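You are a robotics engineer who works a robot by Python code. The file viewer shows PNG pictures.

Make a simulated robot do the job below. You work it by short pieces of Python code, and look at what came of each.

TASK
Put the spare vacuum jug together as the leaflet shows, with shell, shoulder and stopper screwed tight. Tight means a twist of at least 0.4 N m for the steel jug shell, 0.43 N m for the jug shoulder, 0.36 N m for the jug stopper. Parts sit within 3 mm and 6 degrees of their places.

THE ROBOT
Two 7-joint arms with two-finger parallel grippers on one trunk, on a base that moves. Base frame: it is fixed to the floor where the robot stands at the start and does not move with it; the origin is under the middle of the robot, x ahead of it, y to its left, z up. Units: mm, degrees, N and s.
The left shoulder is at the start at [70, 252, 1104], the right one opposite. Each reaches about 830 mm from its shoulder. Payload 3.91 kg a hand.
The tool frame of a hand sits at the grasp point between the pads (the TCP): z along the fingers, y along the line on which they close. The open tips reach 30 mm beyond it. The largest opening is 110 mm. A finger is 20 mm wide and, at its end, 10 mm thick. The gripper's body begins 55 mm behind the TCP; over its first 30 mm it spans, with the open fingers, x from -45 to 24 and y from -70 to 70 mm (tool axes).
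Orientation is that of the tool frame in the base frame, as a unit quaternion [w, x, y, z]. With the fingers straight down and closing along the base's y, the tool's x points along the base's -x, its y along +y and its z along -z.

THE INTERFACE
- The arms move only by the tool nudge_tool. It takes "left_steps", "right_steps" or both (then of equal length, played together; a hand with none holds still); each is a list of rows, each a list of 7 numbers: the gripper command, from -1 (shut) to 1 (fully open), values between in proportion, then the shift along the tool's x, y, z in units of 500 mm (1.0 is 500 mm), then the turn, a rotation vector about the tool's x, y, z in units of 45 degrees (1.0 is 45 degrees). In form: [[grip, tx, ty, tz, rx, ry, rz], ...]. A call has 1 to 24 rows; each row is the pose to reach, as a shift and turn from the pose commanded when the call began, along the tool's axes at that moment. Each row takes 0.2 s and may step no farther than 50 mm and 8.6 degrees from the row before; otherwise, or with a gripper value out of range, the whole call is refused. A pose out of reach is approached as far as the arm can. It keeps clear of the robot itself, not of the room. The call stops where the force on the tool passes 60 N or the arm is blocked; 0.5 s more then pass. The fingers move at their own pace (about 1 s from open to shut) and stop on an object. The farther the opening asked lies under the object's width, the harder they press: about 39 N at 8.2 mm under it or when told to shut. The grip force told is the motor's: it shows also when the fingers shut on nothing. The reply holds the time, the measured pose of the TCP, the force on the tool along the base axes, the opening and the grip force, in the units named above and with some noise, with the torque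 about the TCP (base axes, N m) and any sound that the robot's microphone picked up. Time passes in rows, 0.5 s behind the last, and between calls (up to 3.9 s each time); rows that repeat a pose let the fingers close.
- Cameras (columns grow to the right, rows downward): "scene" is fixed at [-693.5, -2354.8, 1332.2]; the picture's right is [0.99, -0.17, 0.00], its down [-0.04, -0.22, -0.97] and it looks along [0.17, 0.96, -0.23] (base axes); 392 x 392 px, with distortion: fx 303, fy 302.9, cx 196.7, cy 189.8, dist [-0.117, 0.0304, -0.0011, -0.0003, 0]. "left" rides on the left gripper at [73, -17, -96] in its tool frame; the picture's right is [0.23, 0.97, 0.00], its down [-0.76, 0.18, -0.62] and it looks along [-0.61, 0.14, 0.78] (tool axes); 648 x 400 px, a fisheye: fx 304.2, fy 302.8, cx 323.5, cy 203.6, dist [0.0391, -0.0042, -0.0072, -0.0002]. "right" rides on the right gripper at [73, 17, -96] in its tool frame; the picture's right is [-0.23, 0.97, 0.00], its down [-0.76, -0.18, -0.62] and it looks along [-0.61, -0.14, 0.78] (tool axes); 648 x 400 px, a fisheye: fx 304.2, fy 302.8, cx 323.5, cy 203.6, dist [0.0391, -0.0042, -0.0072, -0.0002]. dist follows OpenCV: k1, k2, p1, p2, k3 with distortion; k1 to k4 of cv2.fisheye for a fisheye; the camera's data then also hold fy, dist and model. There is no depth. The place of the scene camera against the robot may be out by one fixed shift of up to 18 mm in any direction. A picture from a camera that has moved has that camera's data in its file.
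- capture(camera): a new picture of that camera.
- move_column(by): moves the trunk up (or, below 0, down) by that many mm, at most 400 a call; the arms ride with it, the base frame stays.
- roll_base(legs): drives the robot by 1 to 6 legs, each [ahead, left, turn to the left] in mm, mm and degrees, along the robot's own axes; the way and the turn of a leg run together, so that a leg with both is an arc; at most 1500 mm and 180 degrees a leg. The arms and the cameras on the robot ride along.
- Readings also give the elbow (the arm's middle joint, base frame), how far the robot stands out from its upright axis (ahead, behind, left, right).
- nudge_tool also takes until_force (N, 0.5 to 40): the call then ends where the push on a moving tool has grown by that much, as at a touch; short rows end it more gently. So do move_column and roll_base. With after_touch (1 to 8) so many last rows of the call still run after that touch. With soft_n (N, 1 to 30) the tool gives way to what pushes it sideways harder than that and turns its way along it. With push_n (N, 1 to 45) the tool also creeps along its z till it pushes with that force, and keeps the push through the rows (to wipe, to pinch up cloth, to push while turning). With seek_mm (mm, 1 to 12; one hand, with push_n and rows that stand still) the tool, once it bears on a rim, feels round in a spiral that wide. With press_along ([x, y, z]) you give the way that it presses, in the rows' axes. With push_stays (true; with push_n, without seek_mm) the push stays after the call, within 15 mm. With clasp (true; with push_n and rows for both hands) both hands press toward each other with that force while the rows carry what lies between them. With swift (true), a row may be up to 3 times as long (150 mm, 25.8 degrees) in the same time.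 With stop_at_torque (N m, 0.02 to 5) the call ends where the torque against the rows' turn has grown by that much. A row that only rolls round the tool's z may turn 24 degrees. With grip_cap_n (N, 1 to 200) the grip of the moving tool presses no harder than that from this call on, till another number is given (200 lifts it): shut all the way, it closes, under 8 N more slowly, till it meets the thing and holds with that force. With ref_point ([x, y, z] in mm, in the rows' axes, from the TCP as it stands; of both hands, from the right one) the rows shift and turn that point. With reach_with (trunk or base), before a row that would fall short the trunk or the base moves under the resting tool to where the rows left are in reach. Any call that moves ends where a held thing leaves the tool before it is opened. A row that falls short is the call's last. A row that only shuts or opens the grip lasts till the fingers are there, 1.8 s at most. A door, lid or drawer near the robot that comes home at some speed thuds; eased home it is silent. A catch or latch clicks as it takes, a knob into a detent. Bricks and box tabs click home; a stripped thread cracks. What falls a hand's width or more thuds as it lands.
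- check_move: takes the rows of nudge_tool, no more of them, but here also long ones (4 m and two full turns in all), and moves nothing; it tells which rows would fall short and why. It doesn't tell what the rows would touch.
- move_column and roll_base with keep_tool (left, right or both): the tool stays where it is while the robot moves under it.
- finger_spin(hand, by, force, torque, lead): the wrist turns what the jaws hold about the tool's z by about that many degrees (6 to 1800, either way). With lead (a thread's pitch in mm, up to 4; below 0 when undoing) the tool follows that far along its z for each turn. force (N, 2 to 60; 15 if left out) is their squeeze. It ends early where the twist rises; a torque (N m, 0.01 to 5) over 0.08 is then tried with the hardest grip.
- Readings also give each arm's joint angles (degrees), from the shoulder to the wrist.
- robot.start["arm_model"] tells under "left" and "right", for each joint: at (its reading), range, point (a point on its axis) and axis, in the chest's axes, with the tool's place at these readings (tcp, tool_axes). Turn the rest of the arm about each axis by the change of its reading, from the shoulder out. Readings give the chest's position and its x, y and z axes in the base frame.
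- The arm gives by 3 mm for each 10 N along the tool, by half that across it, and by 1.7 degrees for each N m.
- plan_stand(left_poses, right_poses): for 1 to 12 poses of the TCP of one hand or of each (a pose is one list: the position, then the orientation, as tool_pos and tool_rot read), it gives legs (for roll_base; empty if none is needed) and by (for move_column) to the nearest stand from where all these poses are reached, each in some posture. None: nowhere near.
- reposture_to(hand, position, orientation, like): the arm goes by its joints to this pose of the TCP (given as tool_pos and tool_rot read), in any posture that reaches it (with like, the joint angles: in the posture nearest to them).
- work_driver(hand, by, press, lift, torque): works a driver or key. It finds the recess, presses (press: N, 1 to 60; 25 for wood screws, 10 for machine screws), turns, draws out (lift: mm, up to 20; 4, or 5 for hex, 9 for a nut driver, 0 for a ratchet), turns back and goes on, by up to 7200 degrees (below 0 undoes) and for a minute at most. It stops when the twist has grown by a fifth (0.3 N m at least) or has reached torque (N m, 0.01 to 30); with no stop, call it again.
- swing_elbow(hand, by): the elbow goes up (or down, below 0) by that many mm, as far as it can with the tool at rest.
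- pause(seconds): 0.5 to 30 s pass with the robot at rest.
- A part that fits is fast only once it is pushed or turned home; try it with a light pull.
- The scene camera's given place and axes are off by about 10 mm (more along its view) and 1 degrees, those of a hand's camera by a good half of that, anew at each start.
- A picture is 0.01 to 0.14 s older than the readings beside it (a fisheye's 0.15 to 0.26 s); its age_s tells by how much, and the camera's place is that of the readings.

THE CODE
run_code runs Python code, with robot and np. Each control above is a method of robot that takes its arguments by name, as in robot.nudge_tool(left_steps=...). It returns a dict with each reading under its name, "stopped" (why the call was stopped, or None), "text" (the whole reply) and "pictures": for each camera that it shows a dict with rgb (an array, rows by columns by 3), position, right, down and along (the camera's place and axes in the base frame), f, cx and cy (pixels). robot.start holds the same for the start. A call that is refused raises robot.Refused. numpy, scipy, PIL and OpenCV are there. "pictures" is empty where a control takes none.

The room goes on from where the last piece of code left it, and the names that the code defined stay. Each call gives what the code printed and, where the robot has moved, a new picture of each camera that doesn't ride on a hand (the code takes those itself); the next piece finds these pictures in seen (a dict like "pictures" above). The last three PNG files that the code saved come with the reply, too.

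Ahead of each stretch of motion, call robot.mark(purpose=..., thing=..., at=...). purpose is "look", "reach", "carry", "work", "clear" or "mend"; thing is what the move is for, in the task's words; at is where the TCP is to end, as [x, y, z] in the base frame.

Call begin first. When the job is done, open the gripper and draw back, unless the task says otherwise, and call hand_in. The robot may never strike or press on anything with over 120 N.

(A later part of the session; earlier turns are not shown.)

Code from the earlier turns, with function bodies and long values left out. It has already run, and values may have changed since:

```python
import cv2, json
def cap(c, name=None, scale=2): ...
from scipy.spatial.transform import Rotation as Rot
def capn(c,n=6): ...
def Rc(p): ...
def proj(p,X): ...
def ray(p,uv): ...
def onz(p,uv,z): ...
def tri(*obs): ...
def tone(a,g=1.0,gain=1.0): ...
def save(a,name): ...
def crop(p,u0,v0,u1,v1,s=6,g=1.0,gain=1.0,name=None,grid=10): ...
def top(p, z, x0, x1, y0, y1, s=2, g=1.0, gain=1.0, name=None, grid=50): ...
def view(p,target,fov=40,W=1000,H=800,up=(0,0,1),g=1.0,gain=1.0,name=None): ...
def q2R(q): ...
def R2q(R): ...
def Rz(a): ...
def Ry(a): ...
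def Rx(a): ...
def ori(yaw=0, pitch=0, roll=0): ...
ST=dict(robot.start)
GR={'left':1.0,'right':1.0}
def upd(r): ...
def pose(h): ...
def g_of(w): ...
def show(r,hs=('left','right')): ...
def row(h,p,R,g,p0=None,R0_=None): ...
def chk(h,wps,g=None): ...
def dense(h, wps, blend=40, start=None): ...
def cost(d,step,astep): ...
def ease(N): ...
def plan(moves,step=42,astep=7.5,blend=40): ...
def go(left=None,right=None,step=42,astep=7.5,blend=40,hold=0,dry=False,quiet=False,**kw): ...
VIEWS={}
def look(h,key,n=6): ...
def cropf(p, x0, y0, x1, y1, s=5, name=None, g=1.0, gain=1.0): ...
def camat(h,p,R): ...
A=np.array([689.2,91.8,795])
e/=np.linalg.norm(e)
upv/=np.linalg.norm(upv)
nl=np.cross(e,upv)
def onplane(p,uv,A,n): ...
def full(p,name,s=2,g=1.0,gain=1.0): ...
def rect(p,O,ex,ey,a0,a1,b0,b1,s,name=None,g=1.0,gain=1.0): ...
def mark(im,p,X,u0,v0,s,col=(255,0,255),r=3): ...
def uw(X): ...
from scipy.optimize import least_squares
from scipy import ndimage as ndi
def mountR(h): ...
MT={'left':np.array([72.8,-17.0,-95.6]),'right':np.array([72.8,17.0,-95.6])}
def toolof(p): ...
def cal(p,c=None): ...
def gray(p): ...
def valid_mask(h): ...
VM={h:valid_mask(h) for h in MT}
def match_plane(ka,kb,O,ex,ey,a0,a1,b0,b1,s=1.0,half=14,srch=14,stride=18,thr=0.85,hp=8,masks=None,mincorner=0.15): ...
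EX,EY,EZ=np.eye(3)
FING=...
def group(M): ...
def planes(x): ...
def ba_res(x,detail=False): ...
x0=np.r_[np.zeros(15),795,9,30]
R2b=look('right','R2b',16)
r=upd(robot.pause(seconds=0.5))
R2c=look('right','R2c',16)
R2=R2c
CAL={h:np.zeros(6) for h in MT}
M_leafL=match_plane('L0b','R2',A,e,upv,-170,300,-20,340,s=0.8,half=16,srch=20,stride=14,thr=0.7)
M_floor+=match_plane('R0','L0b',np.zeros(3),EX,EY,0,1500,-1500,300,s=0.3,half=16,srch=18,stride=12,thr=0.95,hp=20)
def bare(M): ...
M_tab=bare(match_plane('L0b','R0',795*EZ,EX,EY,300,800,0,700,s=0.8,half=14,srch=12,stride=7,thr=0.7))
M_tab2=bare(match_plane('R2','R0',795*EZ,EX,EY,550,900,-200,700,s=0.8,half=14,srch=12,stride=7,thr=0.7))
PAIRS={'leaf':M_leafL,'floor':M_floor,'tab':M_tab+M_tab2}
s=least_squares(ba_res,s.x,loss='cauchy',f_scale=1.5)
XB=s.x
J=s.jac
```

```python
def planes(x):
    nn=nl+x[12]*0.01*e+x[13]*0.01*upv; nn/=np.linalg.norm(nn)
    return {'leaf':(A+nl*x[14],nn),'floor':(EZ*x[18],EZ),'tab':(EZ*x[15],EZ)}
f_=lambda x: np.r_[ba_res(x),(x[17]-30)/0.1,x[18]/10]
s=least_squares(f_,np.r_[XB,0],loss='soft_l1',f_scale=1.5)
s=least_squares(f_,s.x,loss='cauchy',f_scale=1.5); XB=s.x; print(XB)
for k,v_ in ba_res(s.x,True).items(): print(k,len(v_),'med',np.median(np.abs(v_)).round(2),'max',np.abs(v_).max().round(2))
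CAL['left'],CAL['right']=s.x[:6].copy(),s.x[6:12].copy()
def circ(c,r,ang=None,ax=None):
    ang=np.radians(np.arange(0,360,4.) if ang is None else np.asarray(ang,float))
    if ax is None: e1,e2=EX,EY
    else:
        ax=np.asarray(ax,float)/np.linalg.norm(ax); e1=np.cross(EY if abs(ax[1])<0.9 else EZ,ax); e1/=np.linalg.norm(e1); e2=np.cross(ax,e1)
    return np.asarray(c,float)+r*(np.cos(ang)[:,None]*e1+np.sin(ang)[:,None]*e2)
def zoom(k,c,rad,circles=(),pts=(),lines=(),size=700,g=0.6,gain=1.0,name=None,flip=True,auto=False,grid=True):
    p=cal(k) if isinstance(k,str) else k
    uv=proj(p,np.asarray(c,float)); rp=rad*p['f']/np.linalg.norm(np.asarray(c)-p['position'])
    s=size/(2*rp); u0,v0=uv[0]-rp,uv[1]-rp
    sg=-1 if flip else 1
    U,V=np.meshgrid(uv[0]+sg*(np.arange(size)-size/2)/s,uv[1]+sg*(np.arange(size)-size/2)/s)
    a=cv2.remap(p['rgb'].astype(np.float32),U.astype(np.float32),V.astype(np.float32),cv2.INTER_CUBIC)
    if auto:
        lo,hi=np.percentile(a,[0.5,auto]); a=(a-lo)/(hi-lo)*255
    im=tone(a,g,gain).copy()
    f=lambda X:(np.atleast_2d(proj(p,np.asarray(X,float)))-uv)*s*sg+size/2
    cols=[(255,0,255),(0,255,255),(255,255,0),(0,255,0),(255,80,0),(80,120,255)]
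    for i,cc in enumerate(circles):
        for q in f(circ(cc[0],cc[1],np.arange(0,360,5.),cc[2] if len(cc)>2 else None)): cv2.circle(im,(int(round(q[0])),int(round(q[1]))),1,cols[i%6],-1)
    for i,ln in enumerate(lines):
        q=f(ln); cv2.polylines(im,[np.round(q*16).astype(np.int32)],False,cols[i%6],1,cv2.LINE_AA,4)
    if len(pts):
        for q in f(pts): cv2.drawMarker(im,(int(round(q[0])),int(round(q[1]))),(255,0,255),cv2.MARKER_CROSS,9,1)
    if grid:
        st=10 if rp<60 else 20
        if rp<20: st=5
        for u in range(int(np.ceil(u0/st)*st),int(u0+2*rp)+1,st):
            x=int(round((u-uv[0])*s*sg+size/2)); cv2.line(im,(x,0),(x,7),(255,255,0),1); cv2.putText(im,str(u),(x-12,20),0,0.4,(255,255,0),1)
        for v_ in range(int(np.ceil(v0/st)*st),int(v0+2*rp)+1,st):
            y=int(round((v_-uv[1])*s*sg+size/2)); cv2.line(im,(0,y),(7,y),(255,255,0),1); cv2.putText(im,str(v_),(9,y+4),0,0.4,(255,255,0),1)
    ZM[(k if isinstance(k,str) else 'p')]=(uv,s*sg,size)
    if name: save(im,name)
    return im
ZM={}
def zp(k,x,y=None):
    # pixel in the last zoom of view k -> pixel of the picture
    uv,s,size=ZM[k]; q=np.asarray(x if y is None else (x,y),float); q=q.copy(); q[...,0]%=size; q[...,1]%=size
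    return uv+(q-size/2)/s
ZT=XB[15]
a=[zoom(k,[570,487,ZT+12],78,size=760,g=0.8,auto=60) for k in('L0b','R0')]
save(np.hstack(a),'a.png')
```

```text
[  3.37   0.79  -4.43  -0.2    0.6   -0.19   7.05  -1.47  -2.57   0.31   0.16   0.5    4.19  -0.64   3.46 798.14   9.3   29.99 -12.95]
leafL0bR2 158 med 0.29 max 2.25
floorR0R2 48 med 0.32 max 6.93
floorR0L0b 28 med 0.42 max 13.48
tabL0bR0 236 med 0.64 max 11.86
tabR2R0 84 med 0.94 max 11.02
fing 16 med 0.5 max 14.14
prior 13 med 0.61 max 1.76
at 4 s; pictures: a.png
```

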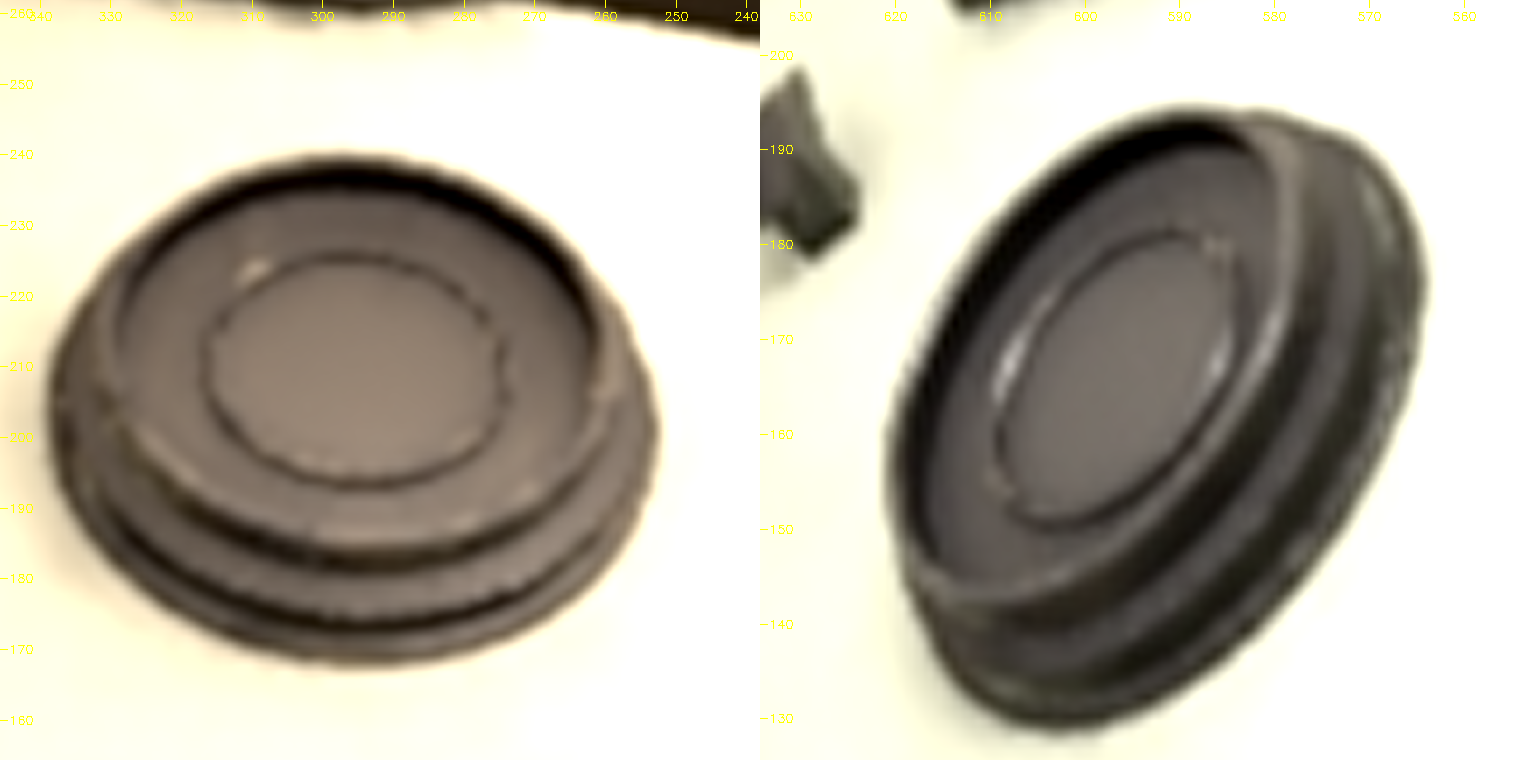

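```python
def rob(r,c=1.5): return np.sign(r)*c*np.sqrt(np.log1p((r/c)**2))
def shifted(p,d):
    q=dict(p); q['position']=p['position']+d[:3]; R=Rot.from_rotvec(np.radians(d[3:])).as_matrix()@Rc(p); q['right'],q['down'],q['along']=R.T; return q
BK=['L0b','R0','R2']
def ba2(x,detail=False):
    C={'left':x[:6],'right':x[6:12]}; PL=planes(x); res={}
    V0={k:cal(VIEWS[k],C[VIEWS[k]['hand']]) for k in VIEWS if 'hand' in VIEWS[k]}
    V={k:shifted(V0[k],x[19+6*i:25+6*i]) for i,k in enumerate(BK)}
    for nm,M in PAIRS.items():
        O,nn=PL[nm]
        for (ka,kb),(ua,ub) in group(M).items():
            d=np.atleast_2d(ray(V[ka],ua)); X=V[ka]['position']+d*((O-V[ka]['position'])@nn/(d@nn))[:,None]
            res[nm+ka+kb]=rob(((proj(V[kb],X)-ub)/0.3).ravel())*min(1,np.sqrt(20/len(ua)))
    f=[]
    for k,uv,sx,sy in FING:
        t,R=toolof(VIEWS[k]); f+=list((proj(V0[k],t+R@np.array([sx*x[16],sy*VIEWS[k]['open']/2,x[17]]))-uv)/0.4)
    res['fing']=np.array(f)
    res['prior']=np.r_[x[:3]/4,x[3:6]/0.4,x[6:9]/4,x[9:12]/0.4,(x[17]-30)/0.3,x[18]/3]
    res['view']=(x[19:].reshape(-1,6)/np.array([0.8]*3+[0.08]*3)).ravel()
    return res if detail else np.concatenate(list(res.values()))
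s=least_squares(ba2,np.r_[XB,np.zeros(18)]); XB2=s.x; print(XB2[:19]); print(XB2[19:].reshape(-1,6))
J=s.jac; print('sd',np.sqrt(np.diag(np.linalg.inv(J.T@J)))[:19])
for k,v_ in ba2(s.x,True).items(): print(k,len(v_),'med',np.median(np.abs(v_)).round(2),'max',np.abs(v_).max().round(2))
CAL['left'],CAL['right']=s.x[:6].copy(),s.x[6:12].copy(); ZT=XB2[15]
def fitpts(obs,c0,r0,fix=None):
    # obs: list of (view key, pixels); fits a level circle
    fix=fix or {}
    names=['x','y','z','r']; x0_=np.r_[c0,r0].astype(float); free=[i for i,n in enumerate(names) if n not in fix]
    for n,v_ in fix.items(): x0_[names.index(n)]=v_
    V=[(cal(k) if isinstance(k,str) else k,np.atleast_2d(uv)) for k,uv in obs]
    def f(y):
        x=x0_.copy(); x[free]=y
        return np.concatenate([np.hypot(*(np.atleast_2d(onz(p,uv,x[2]))[:,:2]-x[:2]).T)-x[3] for p,uv in V])
    s=least_squares(f,x0_[free],loss='soft_l1',f_scale=0.4); x=x0_.copy(); x[free]=s.x
    return x,float(np.median(np.abs(s.fun)))
def edges(k,c,r,ang,pol,w=2.5,chan=None,mask=True,ax=None,minc=0.0,sig=0.4):
    # strongest edge (pol=+1: brighter outward, -1: darker outward, 2: dark line, -2: bright line) within w px of the projected circle
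    p=cal(k) if isinstance(k,str) else k
    ang=np.asarray(ang,float)
    uv=proj(p,circ(c,r,ang,ax)); tg=proj(p,circ(c,r,ang+0.5,ax))-uv; out=proj(p,circ(c,r+0.5,ang,ax))-uv
    nn=np.stack([tg[:,1],-tg[:,0]],1); nn/=np.linalg.norm(nn,axis=1)[:,None]; nn*=np.sign(np.sum(nn*out,1))[:,None]
    im=p['rgb'].astype(np.float32); im=im.mean(2) if chan is None else (chan(im) if callable(chan) else im@np.asarray(chan,np.float32))
    ts=np.arange(-w-2,w+2.01,0.1); S=(uv[:,None]+ts[None,:,None]*nn[:,None])
    pr=ndi.map_coordinates(im,[S[...,1],S[...,0]],order=3,mode='nearest')
    d=ndi.gaussian_filter1d(pr,sig*10,axis=1,order=1 if abs(pol)==1 else 2)*np.sign(pol)*10
    d[:,np.abs(ts)>w]=-1e9; i=d.argmax(1); ok=(np.abs(ts[i])<w-0.15)&(d.max(1)>minc)
    E=uv+ts[i][:,None]*nn
    ok&=(E[:,0]>1)&(E[:,0]<646)&(E[:,1]>1)&(E[:,1]<398)
    if mask is not False and 'hand' in p:
        mm=VM[p['hand']] if mask is True else mask
        ok&=mm[np.clip(E[:,1].round().astype(int),0,399),np.clip(E[:,0].round().astype(int),0,647)]>0
    return E[ok]
def fitcirc(specs,c0,r0,fix=None,ws=(3,2,1.5),**kw):
    # specs: list of (view, (a0,a1) degrees about the direction away from the camera, polarity)
    x=np.r_[c0,r0].astype(float)
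    for w in ws:
        obs=[]
        for k,(a0,a1),pol in specs:
            p=cal(k) if isinstance(k,str) else k; d=x[:2]-p['position'][:2]; az=np.degrees(np.arctan2(d[1],d[0]))
            E=edges(p,x[:3],x[3],az+np.arange(a0,a1,3.),pol,w,**kw)
            if len(E)>2: obs.append((p,E))
        x,res=fitpts(obs,x[:3],x[3],fix)
    print('circle',x,'res',round(res,2),'n',[len(o[1]) for o in obs]); return x
zl=lambda P:zp('L0b',P); zr=lambda P:zp('R0',P)
print('boss top',fitpts([('L0b',zl([(345,152),(200,185),(100,330),(500,192),(615,330),(365,545),(200,490),(530,488)])),('R0',zr([(1190,104),(1030,190),(888,430),(920,575),(980,603),(1130,540),(1290,310),(1300,190)]))],[570,487,820],53))
print('recess',fitpts([('L0b',zl([(350,256),(203,370),(505,370),(355,484)])),('R0',zr([(1180,232),(997,430),(1060,523),(1240,300),(1060,295),(1180,445)]))],[570,487,820],30))
print('bottom',fitpts([('L0b',zl([(365,668),(150,595),(570,590)])),('R0',zr([(1060,731),(1250,640),(1400,400),(1428,280)]))],[570,487,800],62))
fitcirc([('L0b',(-60,60),1),('R0',(-60,60),1),],[570,487,822],53)
```

```text
[  2.89  -0.16  -0.71  -0.26   0.23  -0.32   7.53  -1.57  -2.64   0.31   0.03   0.3    3.6   -0.73   4.92 798.02   9.17  29.98  -1.34]
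[[-0.58  0.29 -0.05  0.02  0.01 -0.01]
 [ 1.28 -0.29 -0.1  -0.01 -0.03 -0.04]
 [-0.7   0.01  0.25  0.01  0.03  0.02]]
sd [0.34 0.38 0.36 0.12 0.11 0.08 0.28 0.39 0.37 0.13 0.09 0.07 0.27 0.23 0.93 0.88 0.08 0.3  2.64]
leafL0bR2 158 med 0.39 max 1.29
floorR0R2 48 med 0.46 max 2.66
floorR0L0b 28 med 0.46 max 3.33
tabL0bR0 236 med 0.64 max 1.56
tabR2R0 84 med 0.73 max 2.39
fing 16 med 0.45 max 0.98
prior 14 med 0.61 max 1.88
view 18 med 0.28 max 1.6
boss top (array([569.75, 489.41, 822.17,  52.45]), 0.7568105481006171)
recess (array([568.9 , 489.28, 812.93,  30.79]), 0.16832101412895284)
bottom (array([570.64, 490.26, 794.33,  61.08]), 0.7349378688274371)
circle [568.99 488.87 821.27  53.58] res 0.54 n [40, 40]
at 4 s; pictures: none, as the robot has not moved
```

```python
def unwrap(k,c,az,rs,zs,span=10):
    p=cal(k); 
    Rr,Z=np.meshgrid(rs,zs); acc=0
    for a in np.linspace(az-span,az+span,9):
        X=np.stack([c[0]+Rr*np.cos(np.radians(a)),c[1]+Rr*np.sin(np.radians(a)),Z],-1); uv=proj(p,X).astype(np.float32)
        acc=acc+cv2.remap(p['rgb'].astype(np.float32),uv[...,0],uv[...,1],cv2.INTER_CUBIC)
    return acc/9
B=np.array([569.2,489.3])
cs=[((*B,ZT),62),((*B,ZT+5),62),((*B,813),57),((*B,822),52.5),((*B,822),48.5),((*B,813),30.8)]
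save(np.hstack([zoom(k,[570,487,ZT+12],78,circles=cs,size=760,g=0.8,auto=60) for k in('L0b','R0')]),'a.png')
red=lambda im: -(im[...,0]-im[...,1])
print('red outer, sides'); ro=fitcirc([('L0b',(-180,180),1)],[330,592,ZT+3],66,fix={'z':ZT+3},chan=red,ws=(5,3,2))
print('red inner'); ri=fitcirc([('L0b',(-180,180),-1)],ro[:3],59,fix={'z':ZT+3},chan=red,ws=(4,3,2))
grn=lambda im: -(im[...,1]-im[...,0])
print('green'); g1=fitcirc([('L0b',(-80,80),1),('R0',(-80,80),1)],[478,203,ZT+8],54,chan=grn,ws=(5,3,2))
g2=fitcirc([('L0b',(100,260),-1),('R0',(100,260),-1)],g1[:3],43,chan=grn,ws=(5,3,2))
g3=fitcirc([('L0b',(100,260),1),('R0',(100,260),1)],[*g1[:2],ZT],54,chan=grn,ws=(5,3,2))
g4=fitcirc([('L0b',(-80,80),-1),('R0',(-80,80),-1)],[*g1[:2],ZT],43,chan=grn,ws=(5,3,2))
save(np.hstack([zoom('L0b',ro[:3],78,circles=[(ro[:3],ro[3]),(ri[:3],ri[3])],size=760,g=0.8),zoom('L0b',g1[:3],70,circles=[(g[:3],g[3]) for g in (g1,g2,g3,g4)],size=760,g=0.8)]),'b.png')
save(np.hstack([zoom('R2',[590,460,ZT+12],58,circles=[],size=760,g=0.8,auto=60),zoom('R0',g1[:3],70,size=760,g=0.8)]),'c.png')
```

```text
red outer, sides
circle [327.82 592.75 801.02  65.85] res 0.1 n [120]
red inner
circle [327.94 591.86 801.02  60.3 ] res 0.22 n [120]
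green
circle [476.67 211.34 806.7   52.47] res 0.17 n [54, 23]
circle [475.49 210.7  808.58  44.47] res 0.36 n [51, 35]
circle [475.54 211.74 805.98  53.56] res 0.89 n [54, 53]
circle [477.69 213.31 803.97  41.49] res 0.83 n [54, 22]
at 4 s; pictures: a.png, b.png, c.png
```

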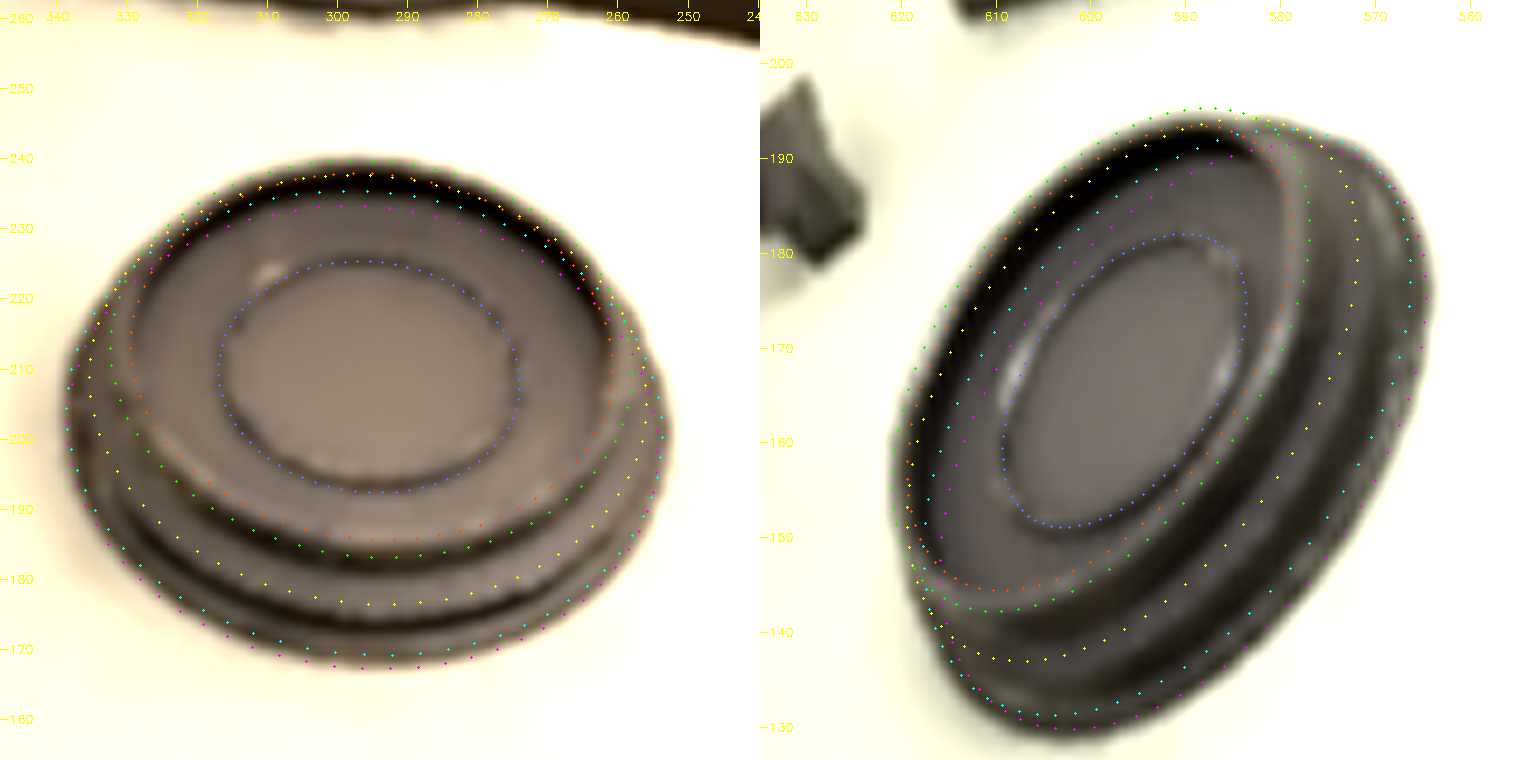

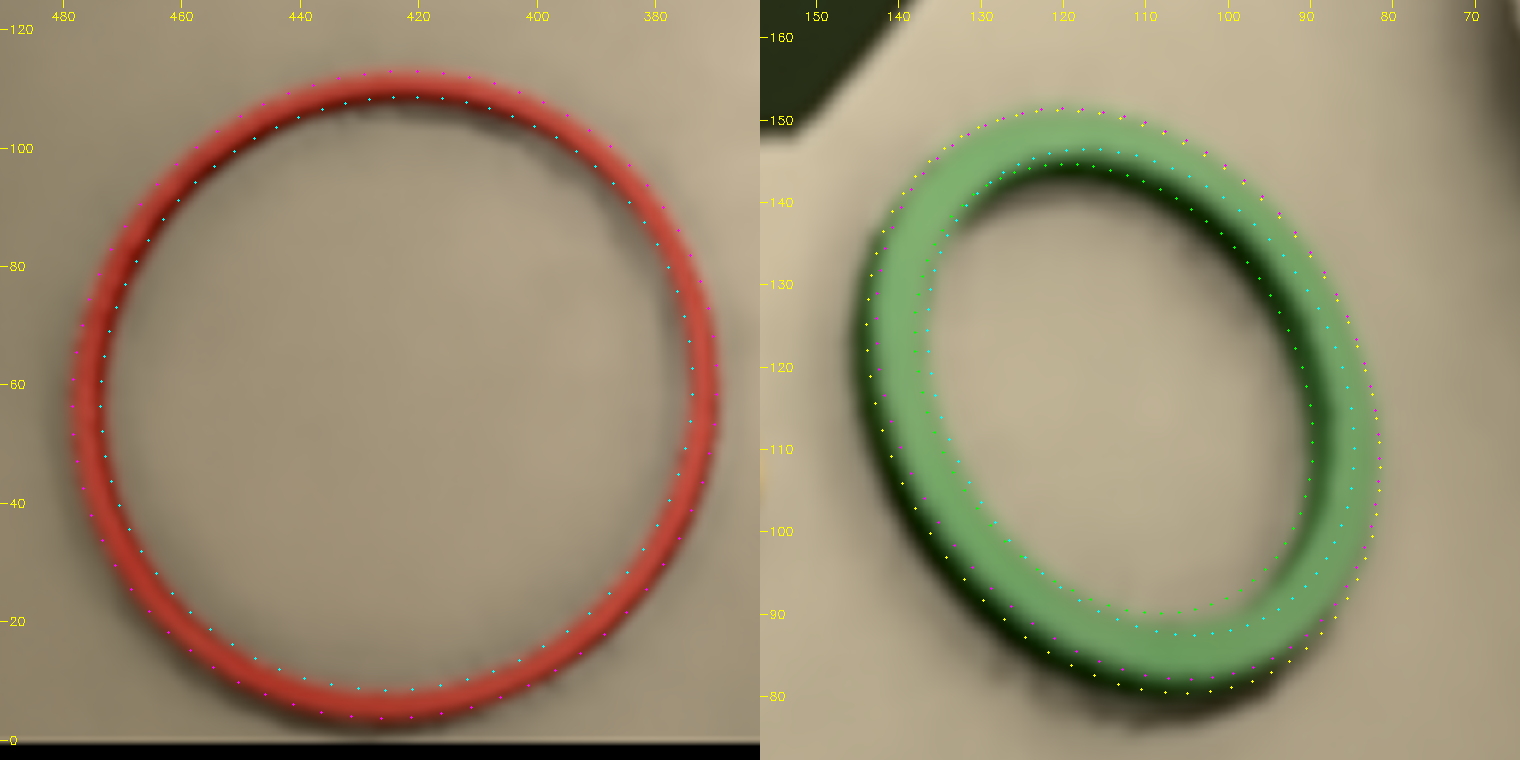

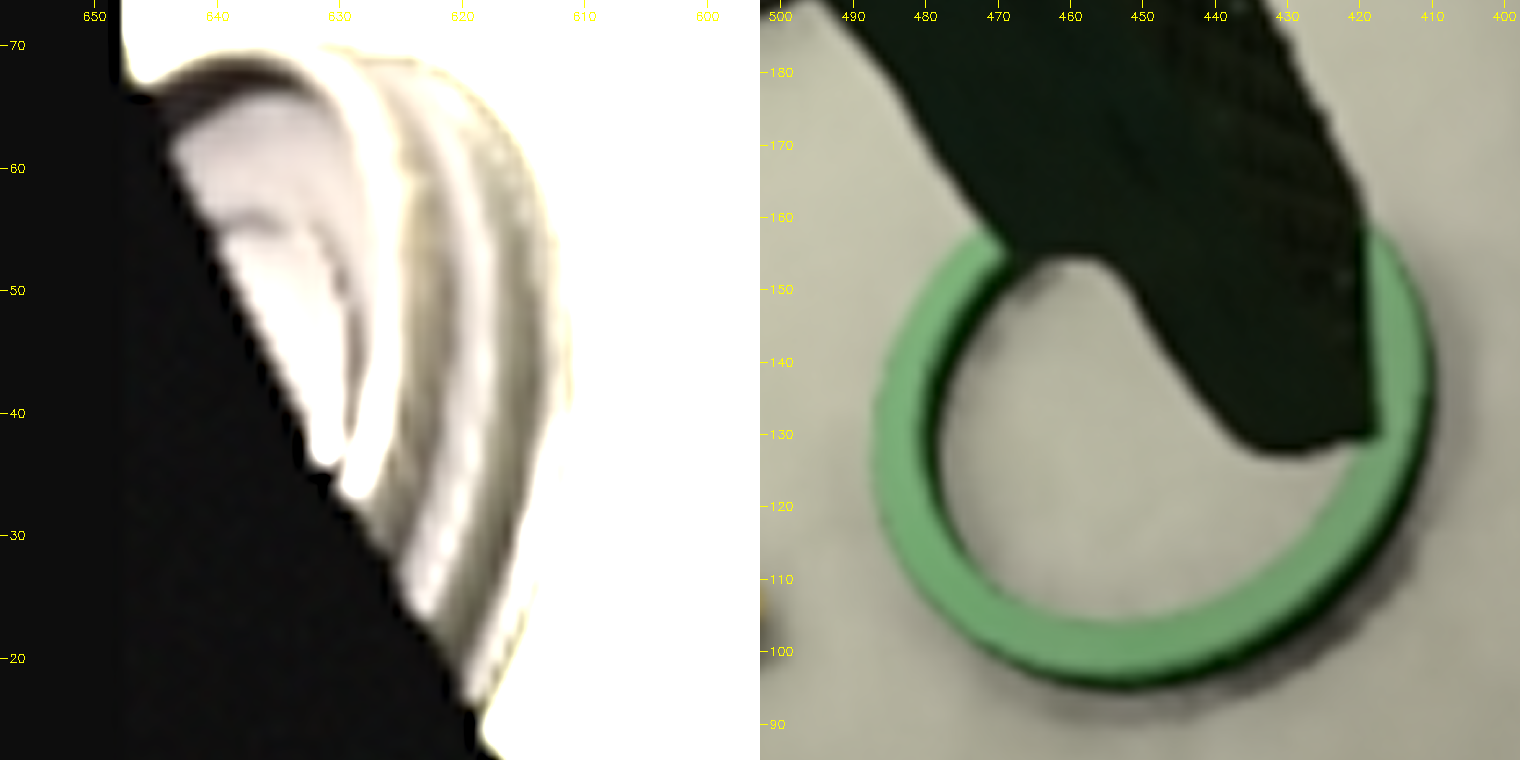

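```python
AM=robot.start['arm_model']
def chest():
    return np.array(ST['chest position'],float),np.array(ST['chest axes'],float).T
def fk(h,q,ch=None):
    m=AM[h]; R=np.eye(3); t=np.zeros(3); pts=[]; axs=[]
    for i in range(7):
        P=np.array(m['point'][i]); a=np.array(m['axis'][i]); a=a/np.linalg.norm(a)
        pts.append(R@P+t); axs.append(R@a)
        Ri=Rot.from_rotvec(a*np.radians(q[i]-m['at'][i])).as_matrix()
        t=R@(P-Ri@P)+t; R=R@Ri
    p=R@np.array(m['tcp'])+t; Rt=R@np.array(m['tool_axes']).T
    c,C=chest() if ch is None else ch
    return C@p+c,C@Rt,np.array(pts)@C.T+c,np.array(axs)@C.T
for h in('left','right'):
    p,R,pts,axs=fk(h,ST[h+'_joint angles']); print(h,p,ST[h+'_tool_pos'],R[:,2],'\n',pts)
print(ST['chest position'],ST['chest axes'],ST['robot x, y, heading'],ST['stands out'],ST['trunk travel left (down, up)'])
def ik(h,p,R,q0,ch=None,wq=0.02):
    rg=np.array(AM[h]['range'])
    def f(q):
        pp,RR,_,_=fk(h,q,ch); return np.r_[pp-p,3*Rot.from_matrix(RR@R.T).as_rotvec(degrees=True),wq*(q-q0)]
    s=least_squares(f,np.clip(q0,rg[:,0]+1.1,rg[:,1]-1.1),bounds=(rg[:,0]+1,rg[:,1]-1),max_nfev=60)
    return s.x,np.linalg.norm(s.fun[:6])
Sn=look('scene','S1',16)
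im=crop(Sn,185,100,300,300,s=6,g=0.55)
rp=fk('right',ST['right_joint angles'])
mark(im,Sn,np.r_[rp[2],[rp[0]]],185,100,6,r=5)
mark(im,Sn,[[x,-100,z] for x in(0,100,200,300) for z in(0,200,400,600,800)],185,100,6,(0,255,255))
mark(im,Sn,[[x,0,z] for x in(100,200,300,400) for z in(1200,1300,1400)],185,100,6,(255,255,0))
save(im,'a.png')
```

```text
left [ 362.81  475.62 1049.86] [362.0, 475.6, 1050.1] [-0. -0. -1.] 
 [[  71.12  181.4  1105.18]
 [  71.12  251.4  1105.18]
 [  73.63  351.12 1101.63]
 [ 106.27  583.68 1106.73]
 [ 196.75  567.46 1152.57]
 [ 363.04  475.72 1239.85]
 [ 362.99  475.73 1184.82]]
right [ 685.06   -4.66 1053.04] [683.3, -3.2, 1052.6] [ 0.18  0.07 -0.98] 
 [[  71.12 -182.6  1105.18]
 [  71.12 -252.6  1105.18]
 [ 167.34 -232.5  1123.01]
 [ 384.59 -157.14 1170.34]
 [ 481.45 -128.98 1190.13]
 [ 650.92  -17.25 1239.49]
 [ 660.85  -13.62 1185.52]]
[53.7, -0.6, 1115.0] [[0.8712, 0.0, -0.4909], [0.0, 1.0, 0.0], [0.4909, 0.0, 0.8712]] [-2.2, -4.5, -0.0] [720.0, 301.0, 650.0, 317.0] [-368.0, 146.0]
at 4 s; pictures: a.png
```

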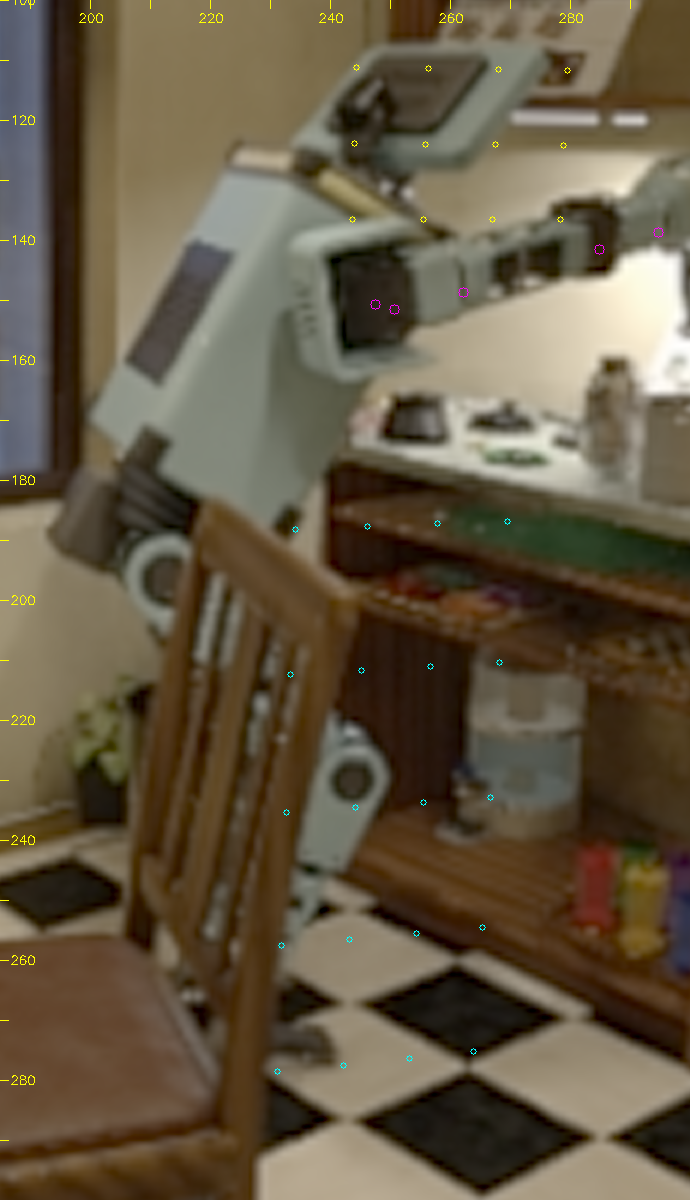

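```python
def chk1(h,p,R):
    r=robot.check_move(**{h+'_steps':[row(h,p,R,GR[h])]}); return r['text'].replace('\n',' | ')
for (x,y) in((390,220),(390,100),(390,0),(390,-130),(390,-230),(450,220)):
    for z in(1060,1120,1190):
        print((x,y,z),chk1('left',[x,y,z],ori(0))[:230])
```

```text
(390, 220, 1060) every row is in reach
(390, 220, 1120) every row is in reach
(390, 220, 1190) every row is in reach
(390, 100, 1060) every row is in reach
(390, 100, 1120) every row is in reach
(390, 100, 1190) every row is in reach
(390, 0, 1060) every row is in reach
(390, 0, 1120) every row is in reach
(390, 0, 1190) left hand would fall short: row 1 (row 1: the arm would meet the robot's body; short by 22.0 mm and 0.0 degrees; the last pose is in reach with the trunk moved by 50.0 mm; with reach_with the robot looks for a place from which the
(390, -130, 1060) left hand would fall short: row 1 (row 1: the arm would meet the other arm; short by 93.0 mm and 0.0 degrees; the last pose is in reach with the trunk moved by 100.0 mm; with reach_with the robot looks for a place from which the r
(390, -130, 1120) left hand would fall short: row 1 (row 1: the arm would meet the other arm; short by 109.0 mm and 0.0 degrees; no clear posture reaches the last pose from here; it does with the base 100.0 mm ahead and 0.0 to the left and the trun
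(390, -130, 1190) left hand would fall short: row 1 (row 1: the arm would meet the robot's body; short by 126.0 mm and 0.0 degrees; no clear posture reaches the last pose from here; it does with the base -71.0 mm ahead and -71.0 to the left and the
(390, -230, 1060) left hand would fall short: row 1 (row 1: the arm would meet the other arm; short by 194.0 mm and 0.0 degrees; no clear posture reaches the last pose from here; it does with the base 0.0 mm ahead and -100.0 to the left and the tru
(390, -230, 1120) left hand would fall short: row 1 (row 1: the arm would meet the other arm; short by 209.0 mm and 0.0 degrees; no clear posture reaches the last pose from here; it does with the base 0.0 mm ahead and -100.0 to the left and the tru
(390, -230, 1190) left hand would fall short: row 1 (row 1: the arm would meet the other arm; short by 210.0 mm and 0.0 degrees; no clear posture reaches the last pose from here; it does with the base 0.0 mm ahead and -100.0 to the left and the tru
(450, 220, 1060) every row is in reach
(450, 220, 1120) every row is in reach
(450, 220, 1190) every row is in reach
at 4 s; pictures: scene
```

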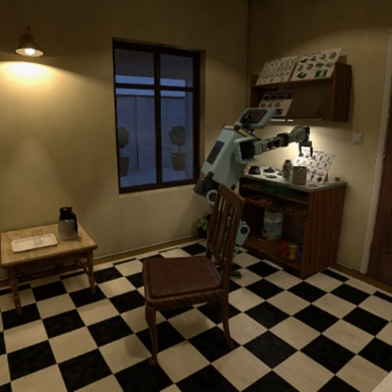

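```python
LOG=[]
_look=look
def look(h,key,n=8,rest=0.5):
    if rest: upd(robot.pause(seconds=rest))
    p=_look(h,key,n)
    if h!='scene':
        t,R=toolof(p); LOG.append((h,key,t,p['tool'][0].copy(),R,p['tool'][1].copy()))
        print(key,'tcp by camera - by reading',t-p['tool'][0],'rot',Rot.from_matrix(R@p['tool'][1].T).as_rotvec(degrees=True))
    return p
def hd(a): return np.array([np.cos(np.radians(a)),np.sin(np.radians(a)),0])
RC=np.array([328,592.5,0]); yaw=20
pg=RC+62.3*hd(yaw+90)+EZ*(ZT+30+45)
lw=[(pg+EZ*70+np.array([10,-25,0]),ori(yaw*0.8),g_of(45)),(pg,ori(yaw),g_of(30))]
rw=[([612,-112,1080],ori(20),g_of(60))]
go(left=lw,right=rw,dry=True)
robot.mark(purpose='reach',thing='red base ring',at=pg.tolist())
go(left=lw,right=rw)
L1=look('left','L1'); R3=look('right','R3',rest=0)
full(L1,'a.png',g=0.8); full(R3,'b.png',g=0.7)
```

```text
8 rows: every row is in reach
t 6.3 stopped: None
  left [305.4, 653.2, 872.2] z [0.0, -0.002, -1.0] yaw 19.9 F [-0.3, -0.3, 0.2] T [0.0, 0.0, -0.02] open 30.3 gf 0.0 
     q [65.8, 109.1, -61.1, 97.5, 103.5, -65.8, 9.9] elb [32.7, 574.5, 1181.0]
  right [612.3, -111.6, 1078.7] z [-0.003, 0.004, -1.0] yaw 19.9 F [0.2, -0.3, 0.2] T [0.02, 0.0, 0.01] open 59.9 gf 0.1 
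     q [131.3, 14.6, -80.5, 60.2, 94.3, -106.5, 27.3] elb [392.7, -307.5, 1179.2]
  >> left joints allow a turn about the tool's z of: [180.0, -160.0]
  >> right joints allow a turn about the tool's z of: [140.0, -200.0]
L1 tcp by camera - by reading [-0.08  1.41  1.53] rot [0.08 0.07 0.07]
R3 tcp by camera - by reading [-0.    1.12 -1.25] rot [-0.03 -0.02  0.09]
at 7 s; pictures: scene, a.png, b.png
```

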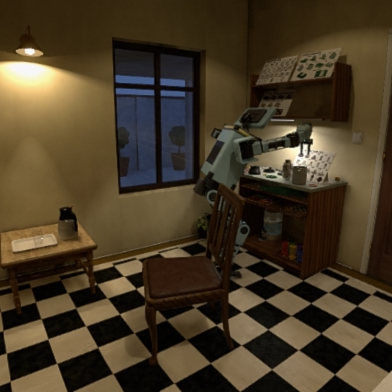

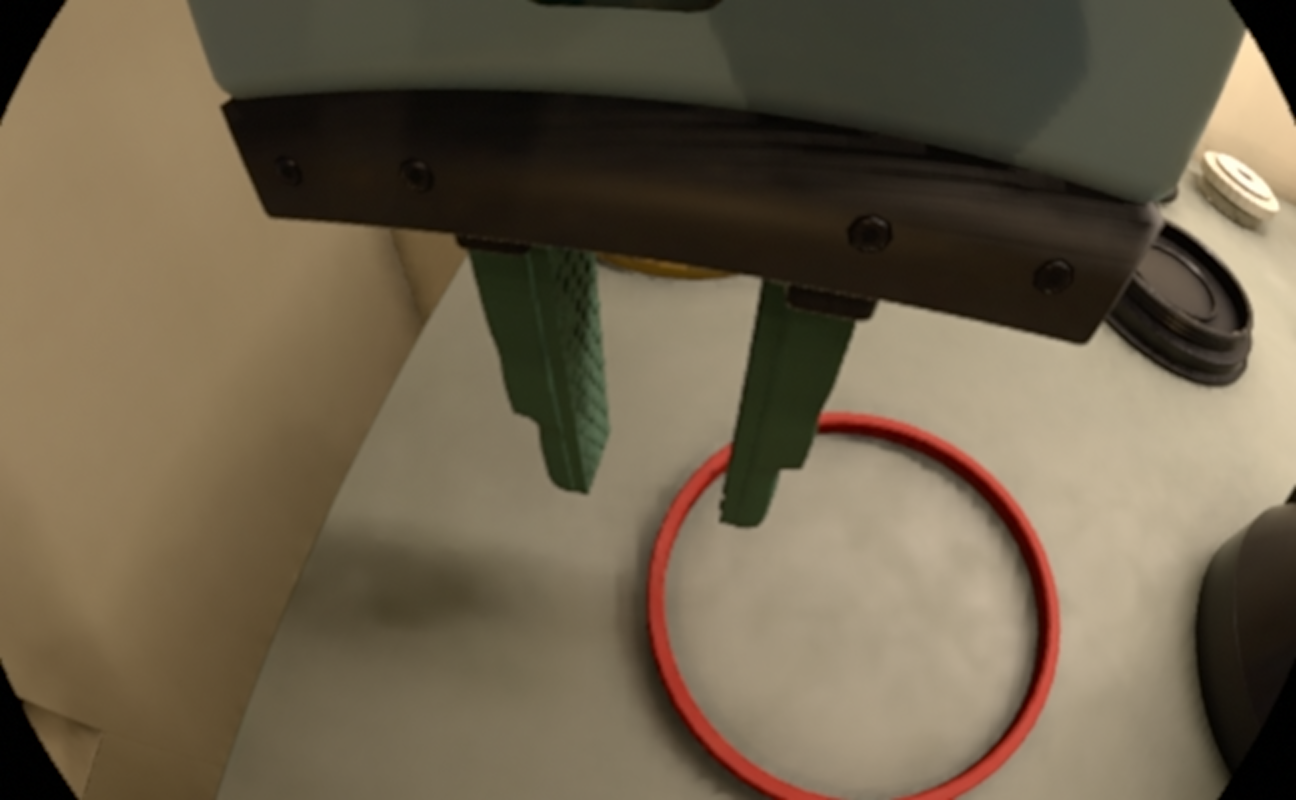

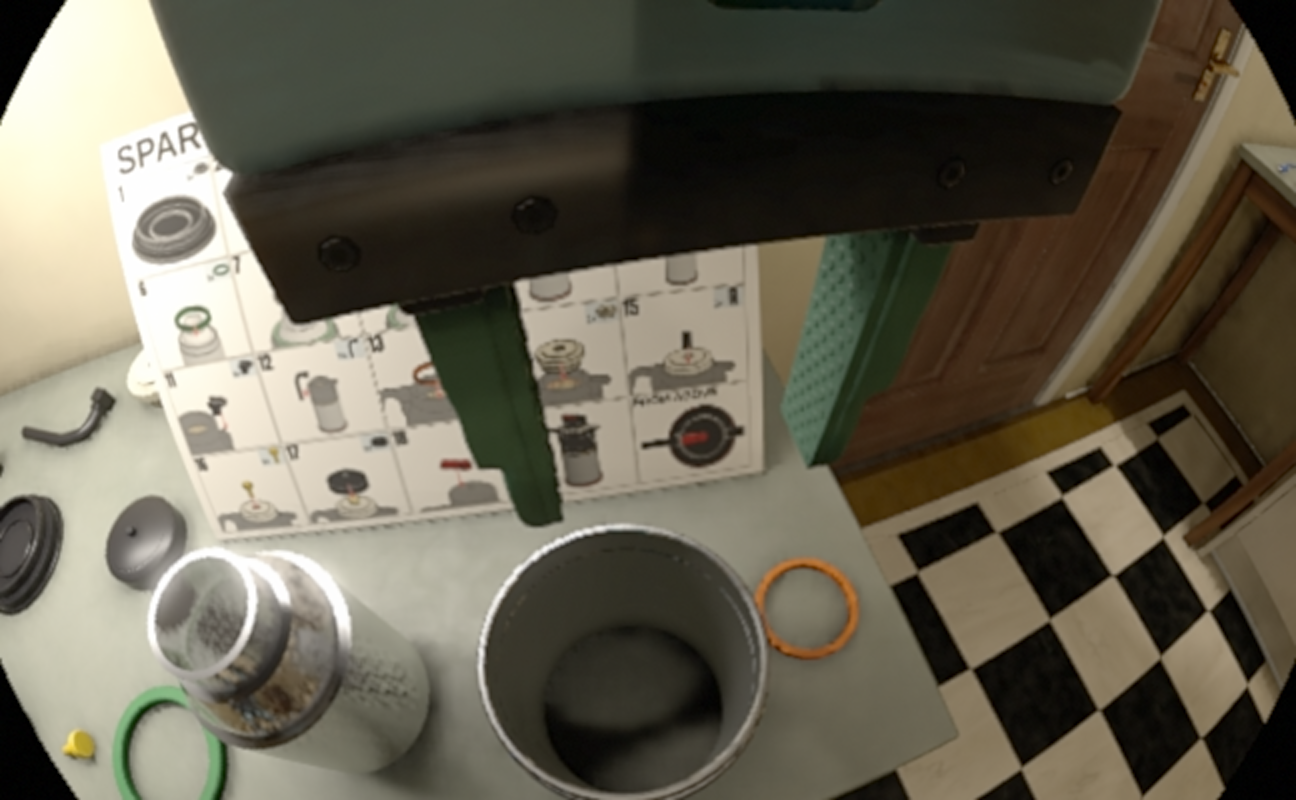

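```python
def body_mask(h):
    m=np.ones((400,648),np.uint8)
    if h=='left': poly=[(0,400),(22,385),(62,296),(100,224),(260,256),(517,286),(541,345),(560,400)]
    else: poly=[(60,400),(85,345),(108,286),(330,262),(506,234),(538,302),(578,400)]
    cv2.fillPoly(m,[np.array(poly,np.int32)],0)
    U,V=np.meshgrid(np.arange(648),np.arange(400)); m[np.hypot(U-323.5,V-203.6)>338]=0
    m[:2]=0;m[-2:]=0;m[:,:2]=0;m[:,-2:]=0
    return m
BM={h:body_mask(h) for h in MT}
def maskof(k,dil=3):
    p=cal(k) if isinstance(k,str) else k; t,R=toolof(p); m=np.zeros((400,648),np.uint8); o=p['open']/2
    for s_ in(-1,1):
        for (z0,z1,t0,t1,wx) in((30.5,8,9,11,10),(11,-15,16,19,10.5),(-15,-48,19,22,11),(-42,-58,24,24,19)):
            P=[t+R@np.array([x,s_*(o+y),z]) for x in(-wx,wx) for z,th in((z0,t0),(z1,t1)) for y in(0,th)]
            cv2.fillConvexPoly(m,cv2.convexHull(proj(p,np.array(P)).round().astype(np.int32)),1)
    m=cv2.dilate(m,np.ones((2*dil+1,2*dil+1),np.uint8))
    return (BM[p['hand']]*(1-m)).astype(np.uint8)
_edges=edges
def edges(k,c,r,ang,pol,w=2.5,mask=True,**kw):
    p=cal(k) if isinstance(k,str) else k
    if mask is True and 'hand' in p: mask=maskof(p)
    return _edges(p,c,r,ang,pol,w,mask=mask,**kw)
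def fingerlines(k):
    p=cal(k); t,R=toolof(p); o=p['open']/2
    return [np.array([t+R@np.array(q) for q in[(9.2,s_*o,-10),(9.2,s_*o,30),(-9.2,s_*o,30),(-9.2,s_*o,-10)]]) for s_ in(-1,1)]+[np.array([t+R@np.array(q) for q in[(9.2,s_*o,30),(9.2,s_*(o+10),30),(9.2,s_*(o+10),10)]]) for s_ in(-1,1)]
def tp(k,q):
    t,R=toolof(VIEWS[k]); return t+np.asarray(q,float)@R.T
save(np.hstack([zoom('L1',tp('L1',(0,0,22)),32,lines=fingerlines('L1'),size=760),zoom('R3',tp('R3',(0,0,22)),48,lines=fingerlines('R3'),size=760)]),'a.png')
ro=fitcirc([('L0b',(-70,70),1),('L1',(-100,100),1)],[328,592.7,ZT+7],65.3,chan=red,ws=(4,3,2))
ri=fitcirc([('L0b',(110,250),-1),('L1',(100,260),-1)],ro[:3],60,chan=red,ws=(4,3,2))
rb=fitcirc([('L1',(-70,70),-1)],[*ro[:2],ZT],60,fix={'x':ro[0],'y':ro[1],'r':ri[3]},chan=red,ws=(4,3,2))
save(np.hstack([zoom('L1',ro[:3],78,circles=[(g[:3],g[3]) for g in(ro,ri,rb)],size=760,g=0.8),zoom('L1',[*B,ZT+12],70,circles=cs,size=760,g=0.6)]),'b.png')
save(np.hstack([zoom('R3',[595,-100,960],75,size=760,g=0.7),zoom('R3',[580,48,940],90,size=760,g=0.9)]),'c.png')
```

```text
circle [327.72 592.39 800.71  66.39] res 0.1 n [47, 50]
circle [327.74 592.67 803.23  61.23] res 0.15 n [47, 21]
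Traceback (most recent call last):
  File "code25", line 32, in <module>
    rb=fitcirc([('L1',(-70,70),-1)],[*ro[:2],ZT],60,fix={'x':ro[0],'y':ro[1],'r':ri[3]},chan=red,ws=(4,3,2))
  File "code20", line 63, in fitcirc
    x,res=fitpts(obs,x[:3],x[3],fix)
          ~~~~~~^^^^^^^^^^^^^^^^^^^^
  File "code20", line 35, in fitpts
    s=least_squares(f,x0_[free],loss='soft_l1',f_scale=0.4); x=x0_.copy(); x[free]=s.x
  File "code20", line 34, in f
    return np.concatenate([np.hypot(*(np.atleast_2d(onz(p,uv,x[2]))[:,:2]-x[:2]).T)-x[3] for p,uv in V])
           ~~~~~~~~~~~~~~^^^^^^^^^^^^^^^^^^^^^^^^^^^^^^^^^^^^^^^^^^^^^^^^^^^^^^^^^^^^^^^^^^^^^^^^^^^^^^^
ValueError: need at least one array to concatenate
at 7 s; pictures: a.png
```

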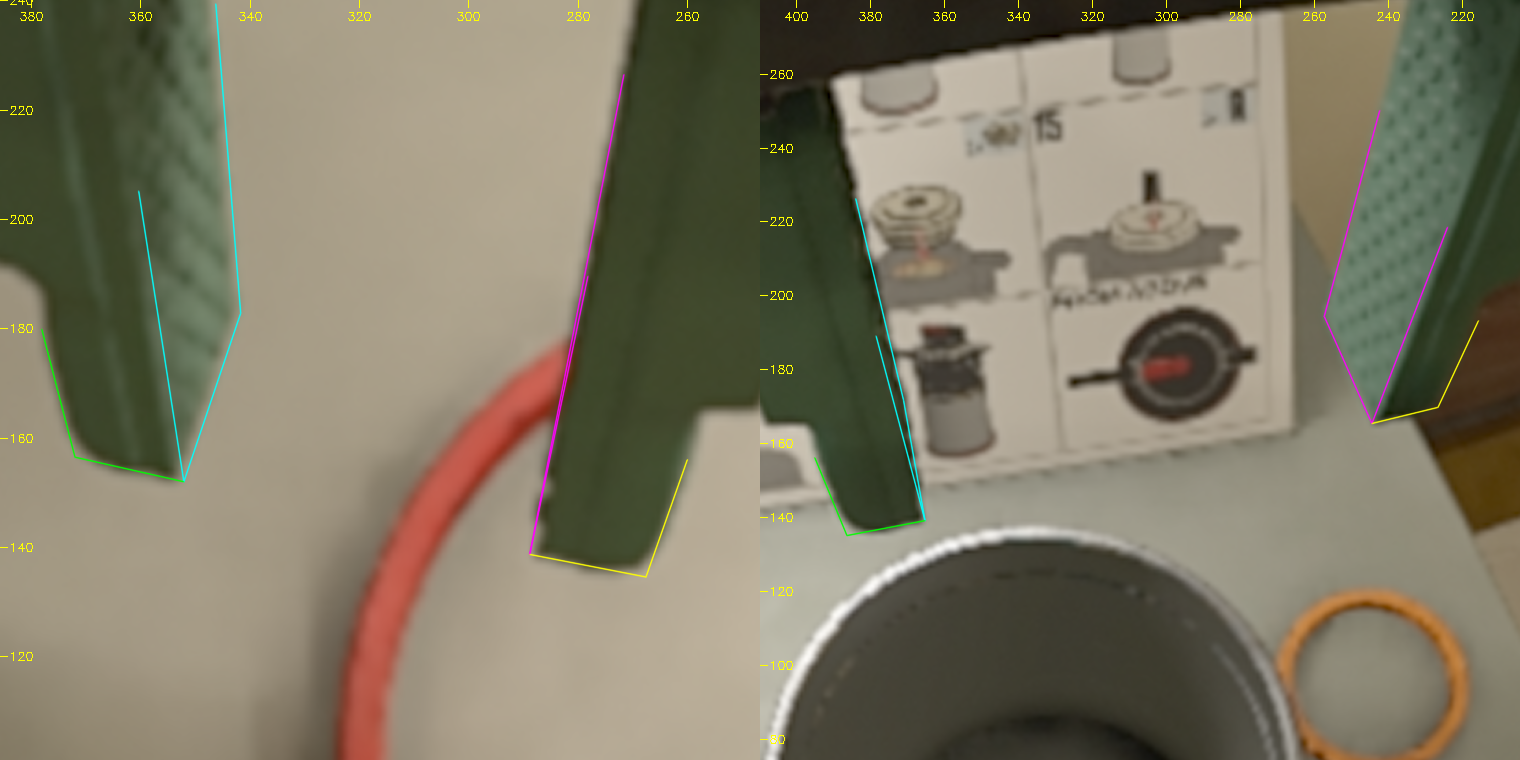

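```python
OFF={'left':LOG[0][2]-LOG[0][3],'right':LOG[1][2]-LOG[1][3]}
def rpose(h): return np.array(ST[h+'_tool_pos'],float), q2R(ST[h+'_tool_rot'])
def pose(h):
    p,R=rpose(h); return p+OFF[h],R
def look(h,key,n=8,rest=0.5):
    if rest: upd(robot.pause(seconds=rest))
    p=_look(h,key,n)
    if h!='scene':
        p['tool']=rpose(h); t,R=toolof(p); LOG.append((h,key,t,p['tool'][0].copy(),R,p['tool'][1].copy())); OFF[h]=t-p['tool'][0]
        print(key,'tcp',t,'by camera - by reading',OFF[h],'rot',Rot.from_matrix(R@p['tool'][1].T).as_rotvec(degrees=True))
    return p
def steps(h,ws,**kw):
    rows=[]
    for w in ws:
        p0,R0_=pose(h)
        rows.append(row(h,p0 if w[0] is None else w[0],R0_ if len(w)<2 or w[1] is None else w[1],GR[h] if len(w)<3 or w[2] is None else w[2]))
    r=upd(robot.nudge_tool(**{h+'_steps':rows},**kw)); GR[h]=rows[-1][0]; show(r,(h,)); return r
def grip(h,g,n=1,**kw):
    r=upd(robot.nudge_tool(**{h+'_steps':[[float(g),0,0,0,0,0,0]]*n},**kw)); GR[h]=g; show(r,(h,)); return r
RC=np.array([327.7,592.5,0]); pg=RC+63*hd(110)+EZ*(ZT+30)
robot.mark(purpose='reach',thing='red base ring',at=pg.tolist())
go(left=[(pg+EZ*6,ori(20),g_of(22))],step=25)
p0,_=pose('left')
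steps('left',[(p0-EZ*d,) for d in (1.5,3,4.5,6,7,8,9,10)],until_force=3)
print(pose('left')[0])
```

```text
t 7.6 stopped: None
  left [306.8, 650.3, 833.8] z [0.0, -0.002, -1.0] yaw 19.9 F [0.4, -0.1, 0.6] T [-0.01, 0.01, -0.01] open 22.2 gf 0.0 
     q [63.9, 106.1, -64.1, 96.8, 101.4, -60.9, 11.2] elb [43.5, 578.9, 1168.6]
  >> left joints allow a turn about the tool's z of: [180.0, -160.0]
t 9.1 stopped: stopped in row 5 (left hand): the force on the tool changed by as much as was asked; the commanded pose now lies on the row's line, as far along as the tool got
  left [306.4, 649.4, 829.7] z [0.0, -0.002, -1.0] yaw 19.9 F [0.4, -0.2, -0.6] T [0.03, 0.03, 0.0] open 22.2 gf 0.0 
     q [63.6, 105.7, -64.2, 96.5, 101.2, -60.5, 11.3] elb [47.3, 577.1, 1164.7]
  >> left joints allow a turn about the tool's z of: [180.0, -160.0]
  >> stopped in row 5 (left hand): the force on the tool changed by as much as was asked; the commanded pose now lies on the row's line, as far along as the tool got
[306.32 650.81 831.23]
at 9 s; pictures: scene
```

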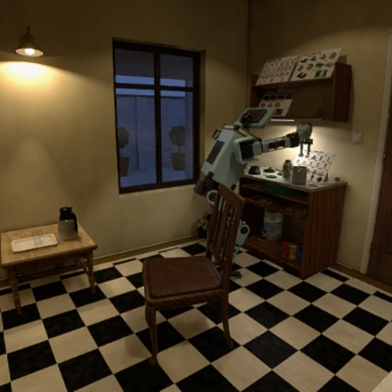

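```python
L2=look('left','L2')
ro=fitcirc([('L0b',(-70,70),1),('L1',(-100,100),1),('L2',(-100,100),1)],[328,592.7,ZT+5],65.8,chan=red,ws=(4,3,2))
ri=fitcirc([('L0b',(110,250),-1),('L1',(100,260),-1),('L2',(100,260),-1)],ro[:3],60.5,chan=red,ws=(4,3,2))
save(np.hstack([zoom('L2',tp('L2',(0,0,22)),32,lines=fingerlines('L2'),size=760,circles=[(g[:3],g[3]) for g in(ro,ri)]),zoom('L2',ro[:3],78,circles=[(g[:3],g[3]) for g in(ro,ri)],size=760,g=0.8)]),'b.png')
t,R=toolof(L2); print(R.T@(ro[:3]-t))
```

```text
L2 tcp [308.25 651.25 831.4 ] by camera - by reading [1.85 1.85 1.7 ] rot [0.13 0.03 0.12]
circle [327.36 592.31 804.63  64.45] res 0.36 n [47, 48, 43]
circle [327.37 593.23 801.87  61.6 ] res 0.21 n [47, 37, 53]
[  2.25 -61.93  26.76]
at 10 s; pictures: scene, b.png
```

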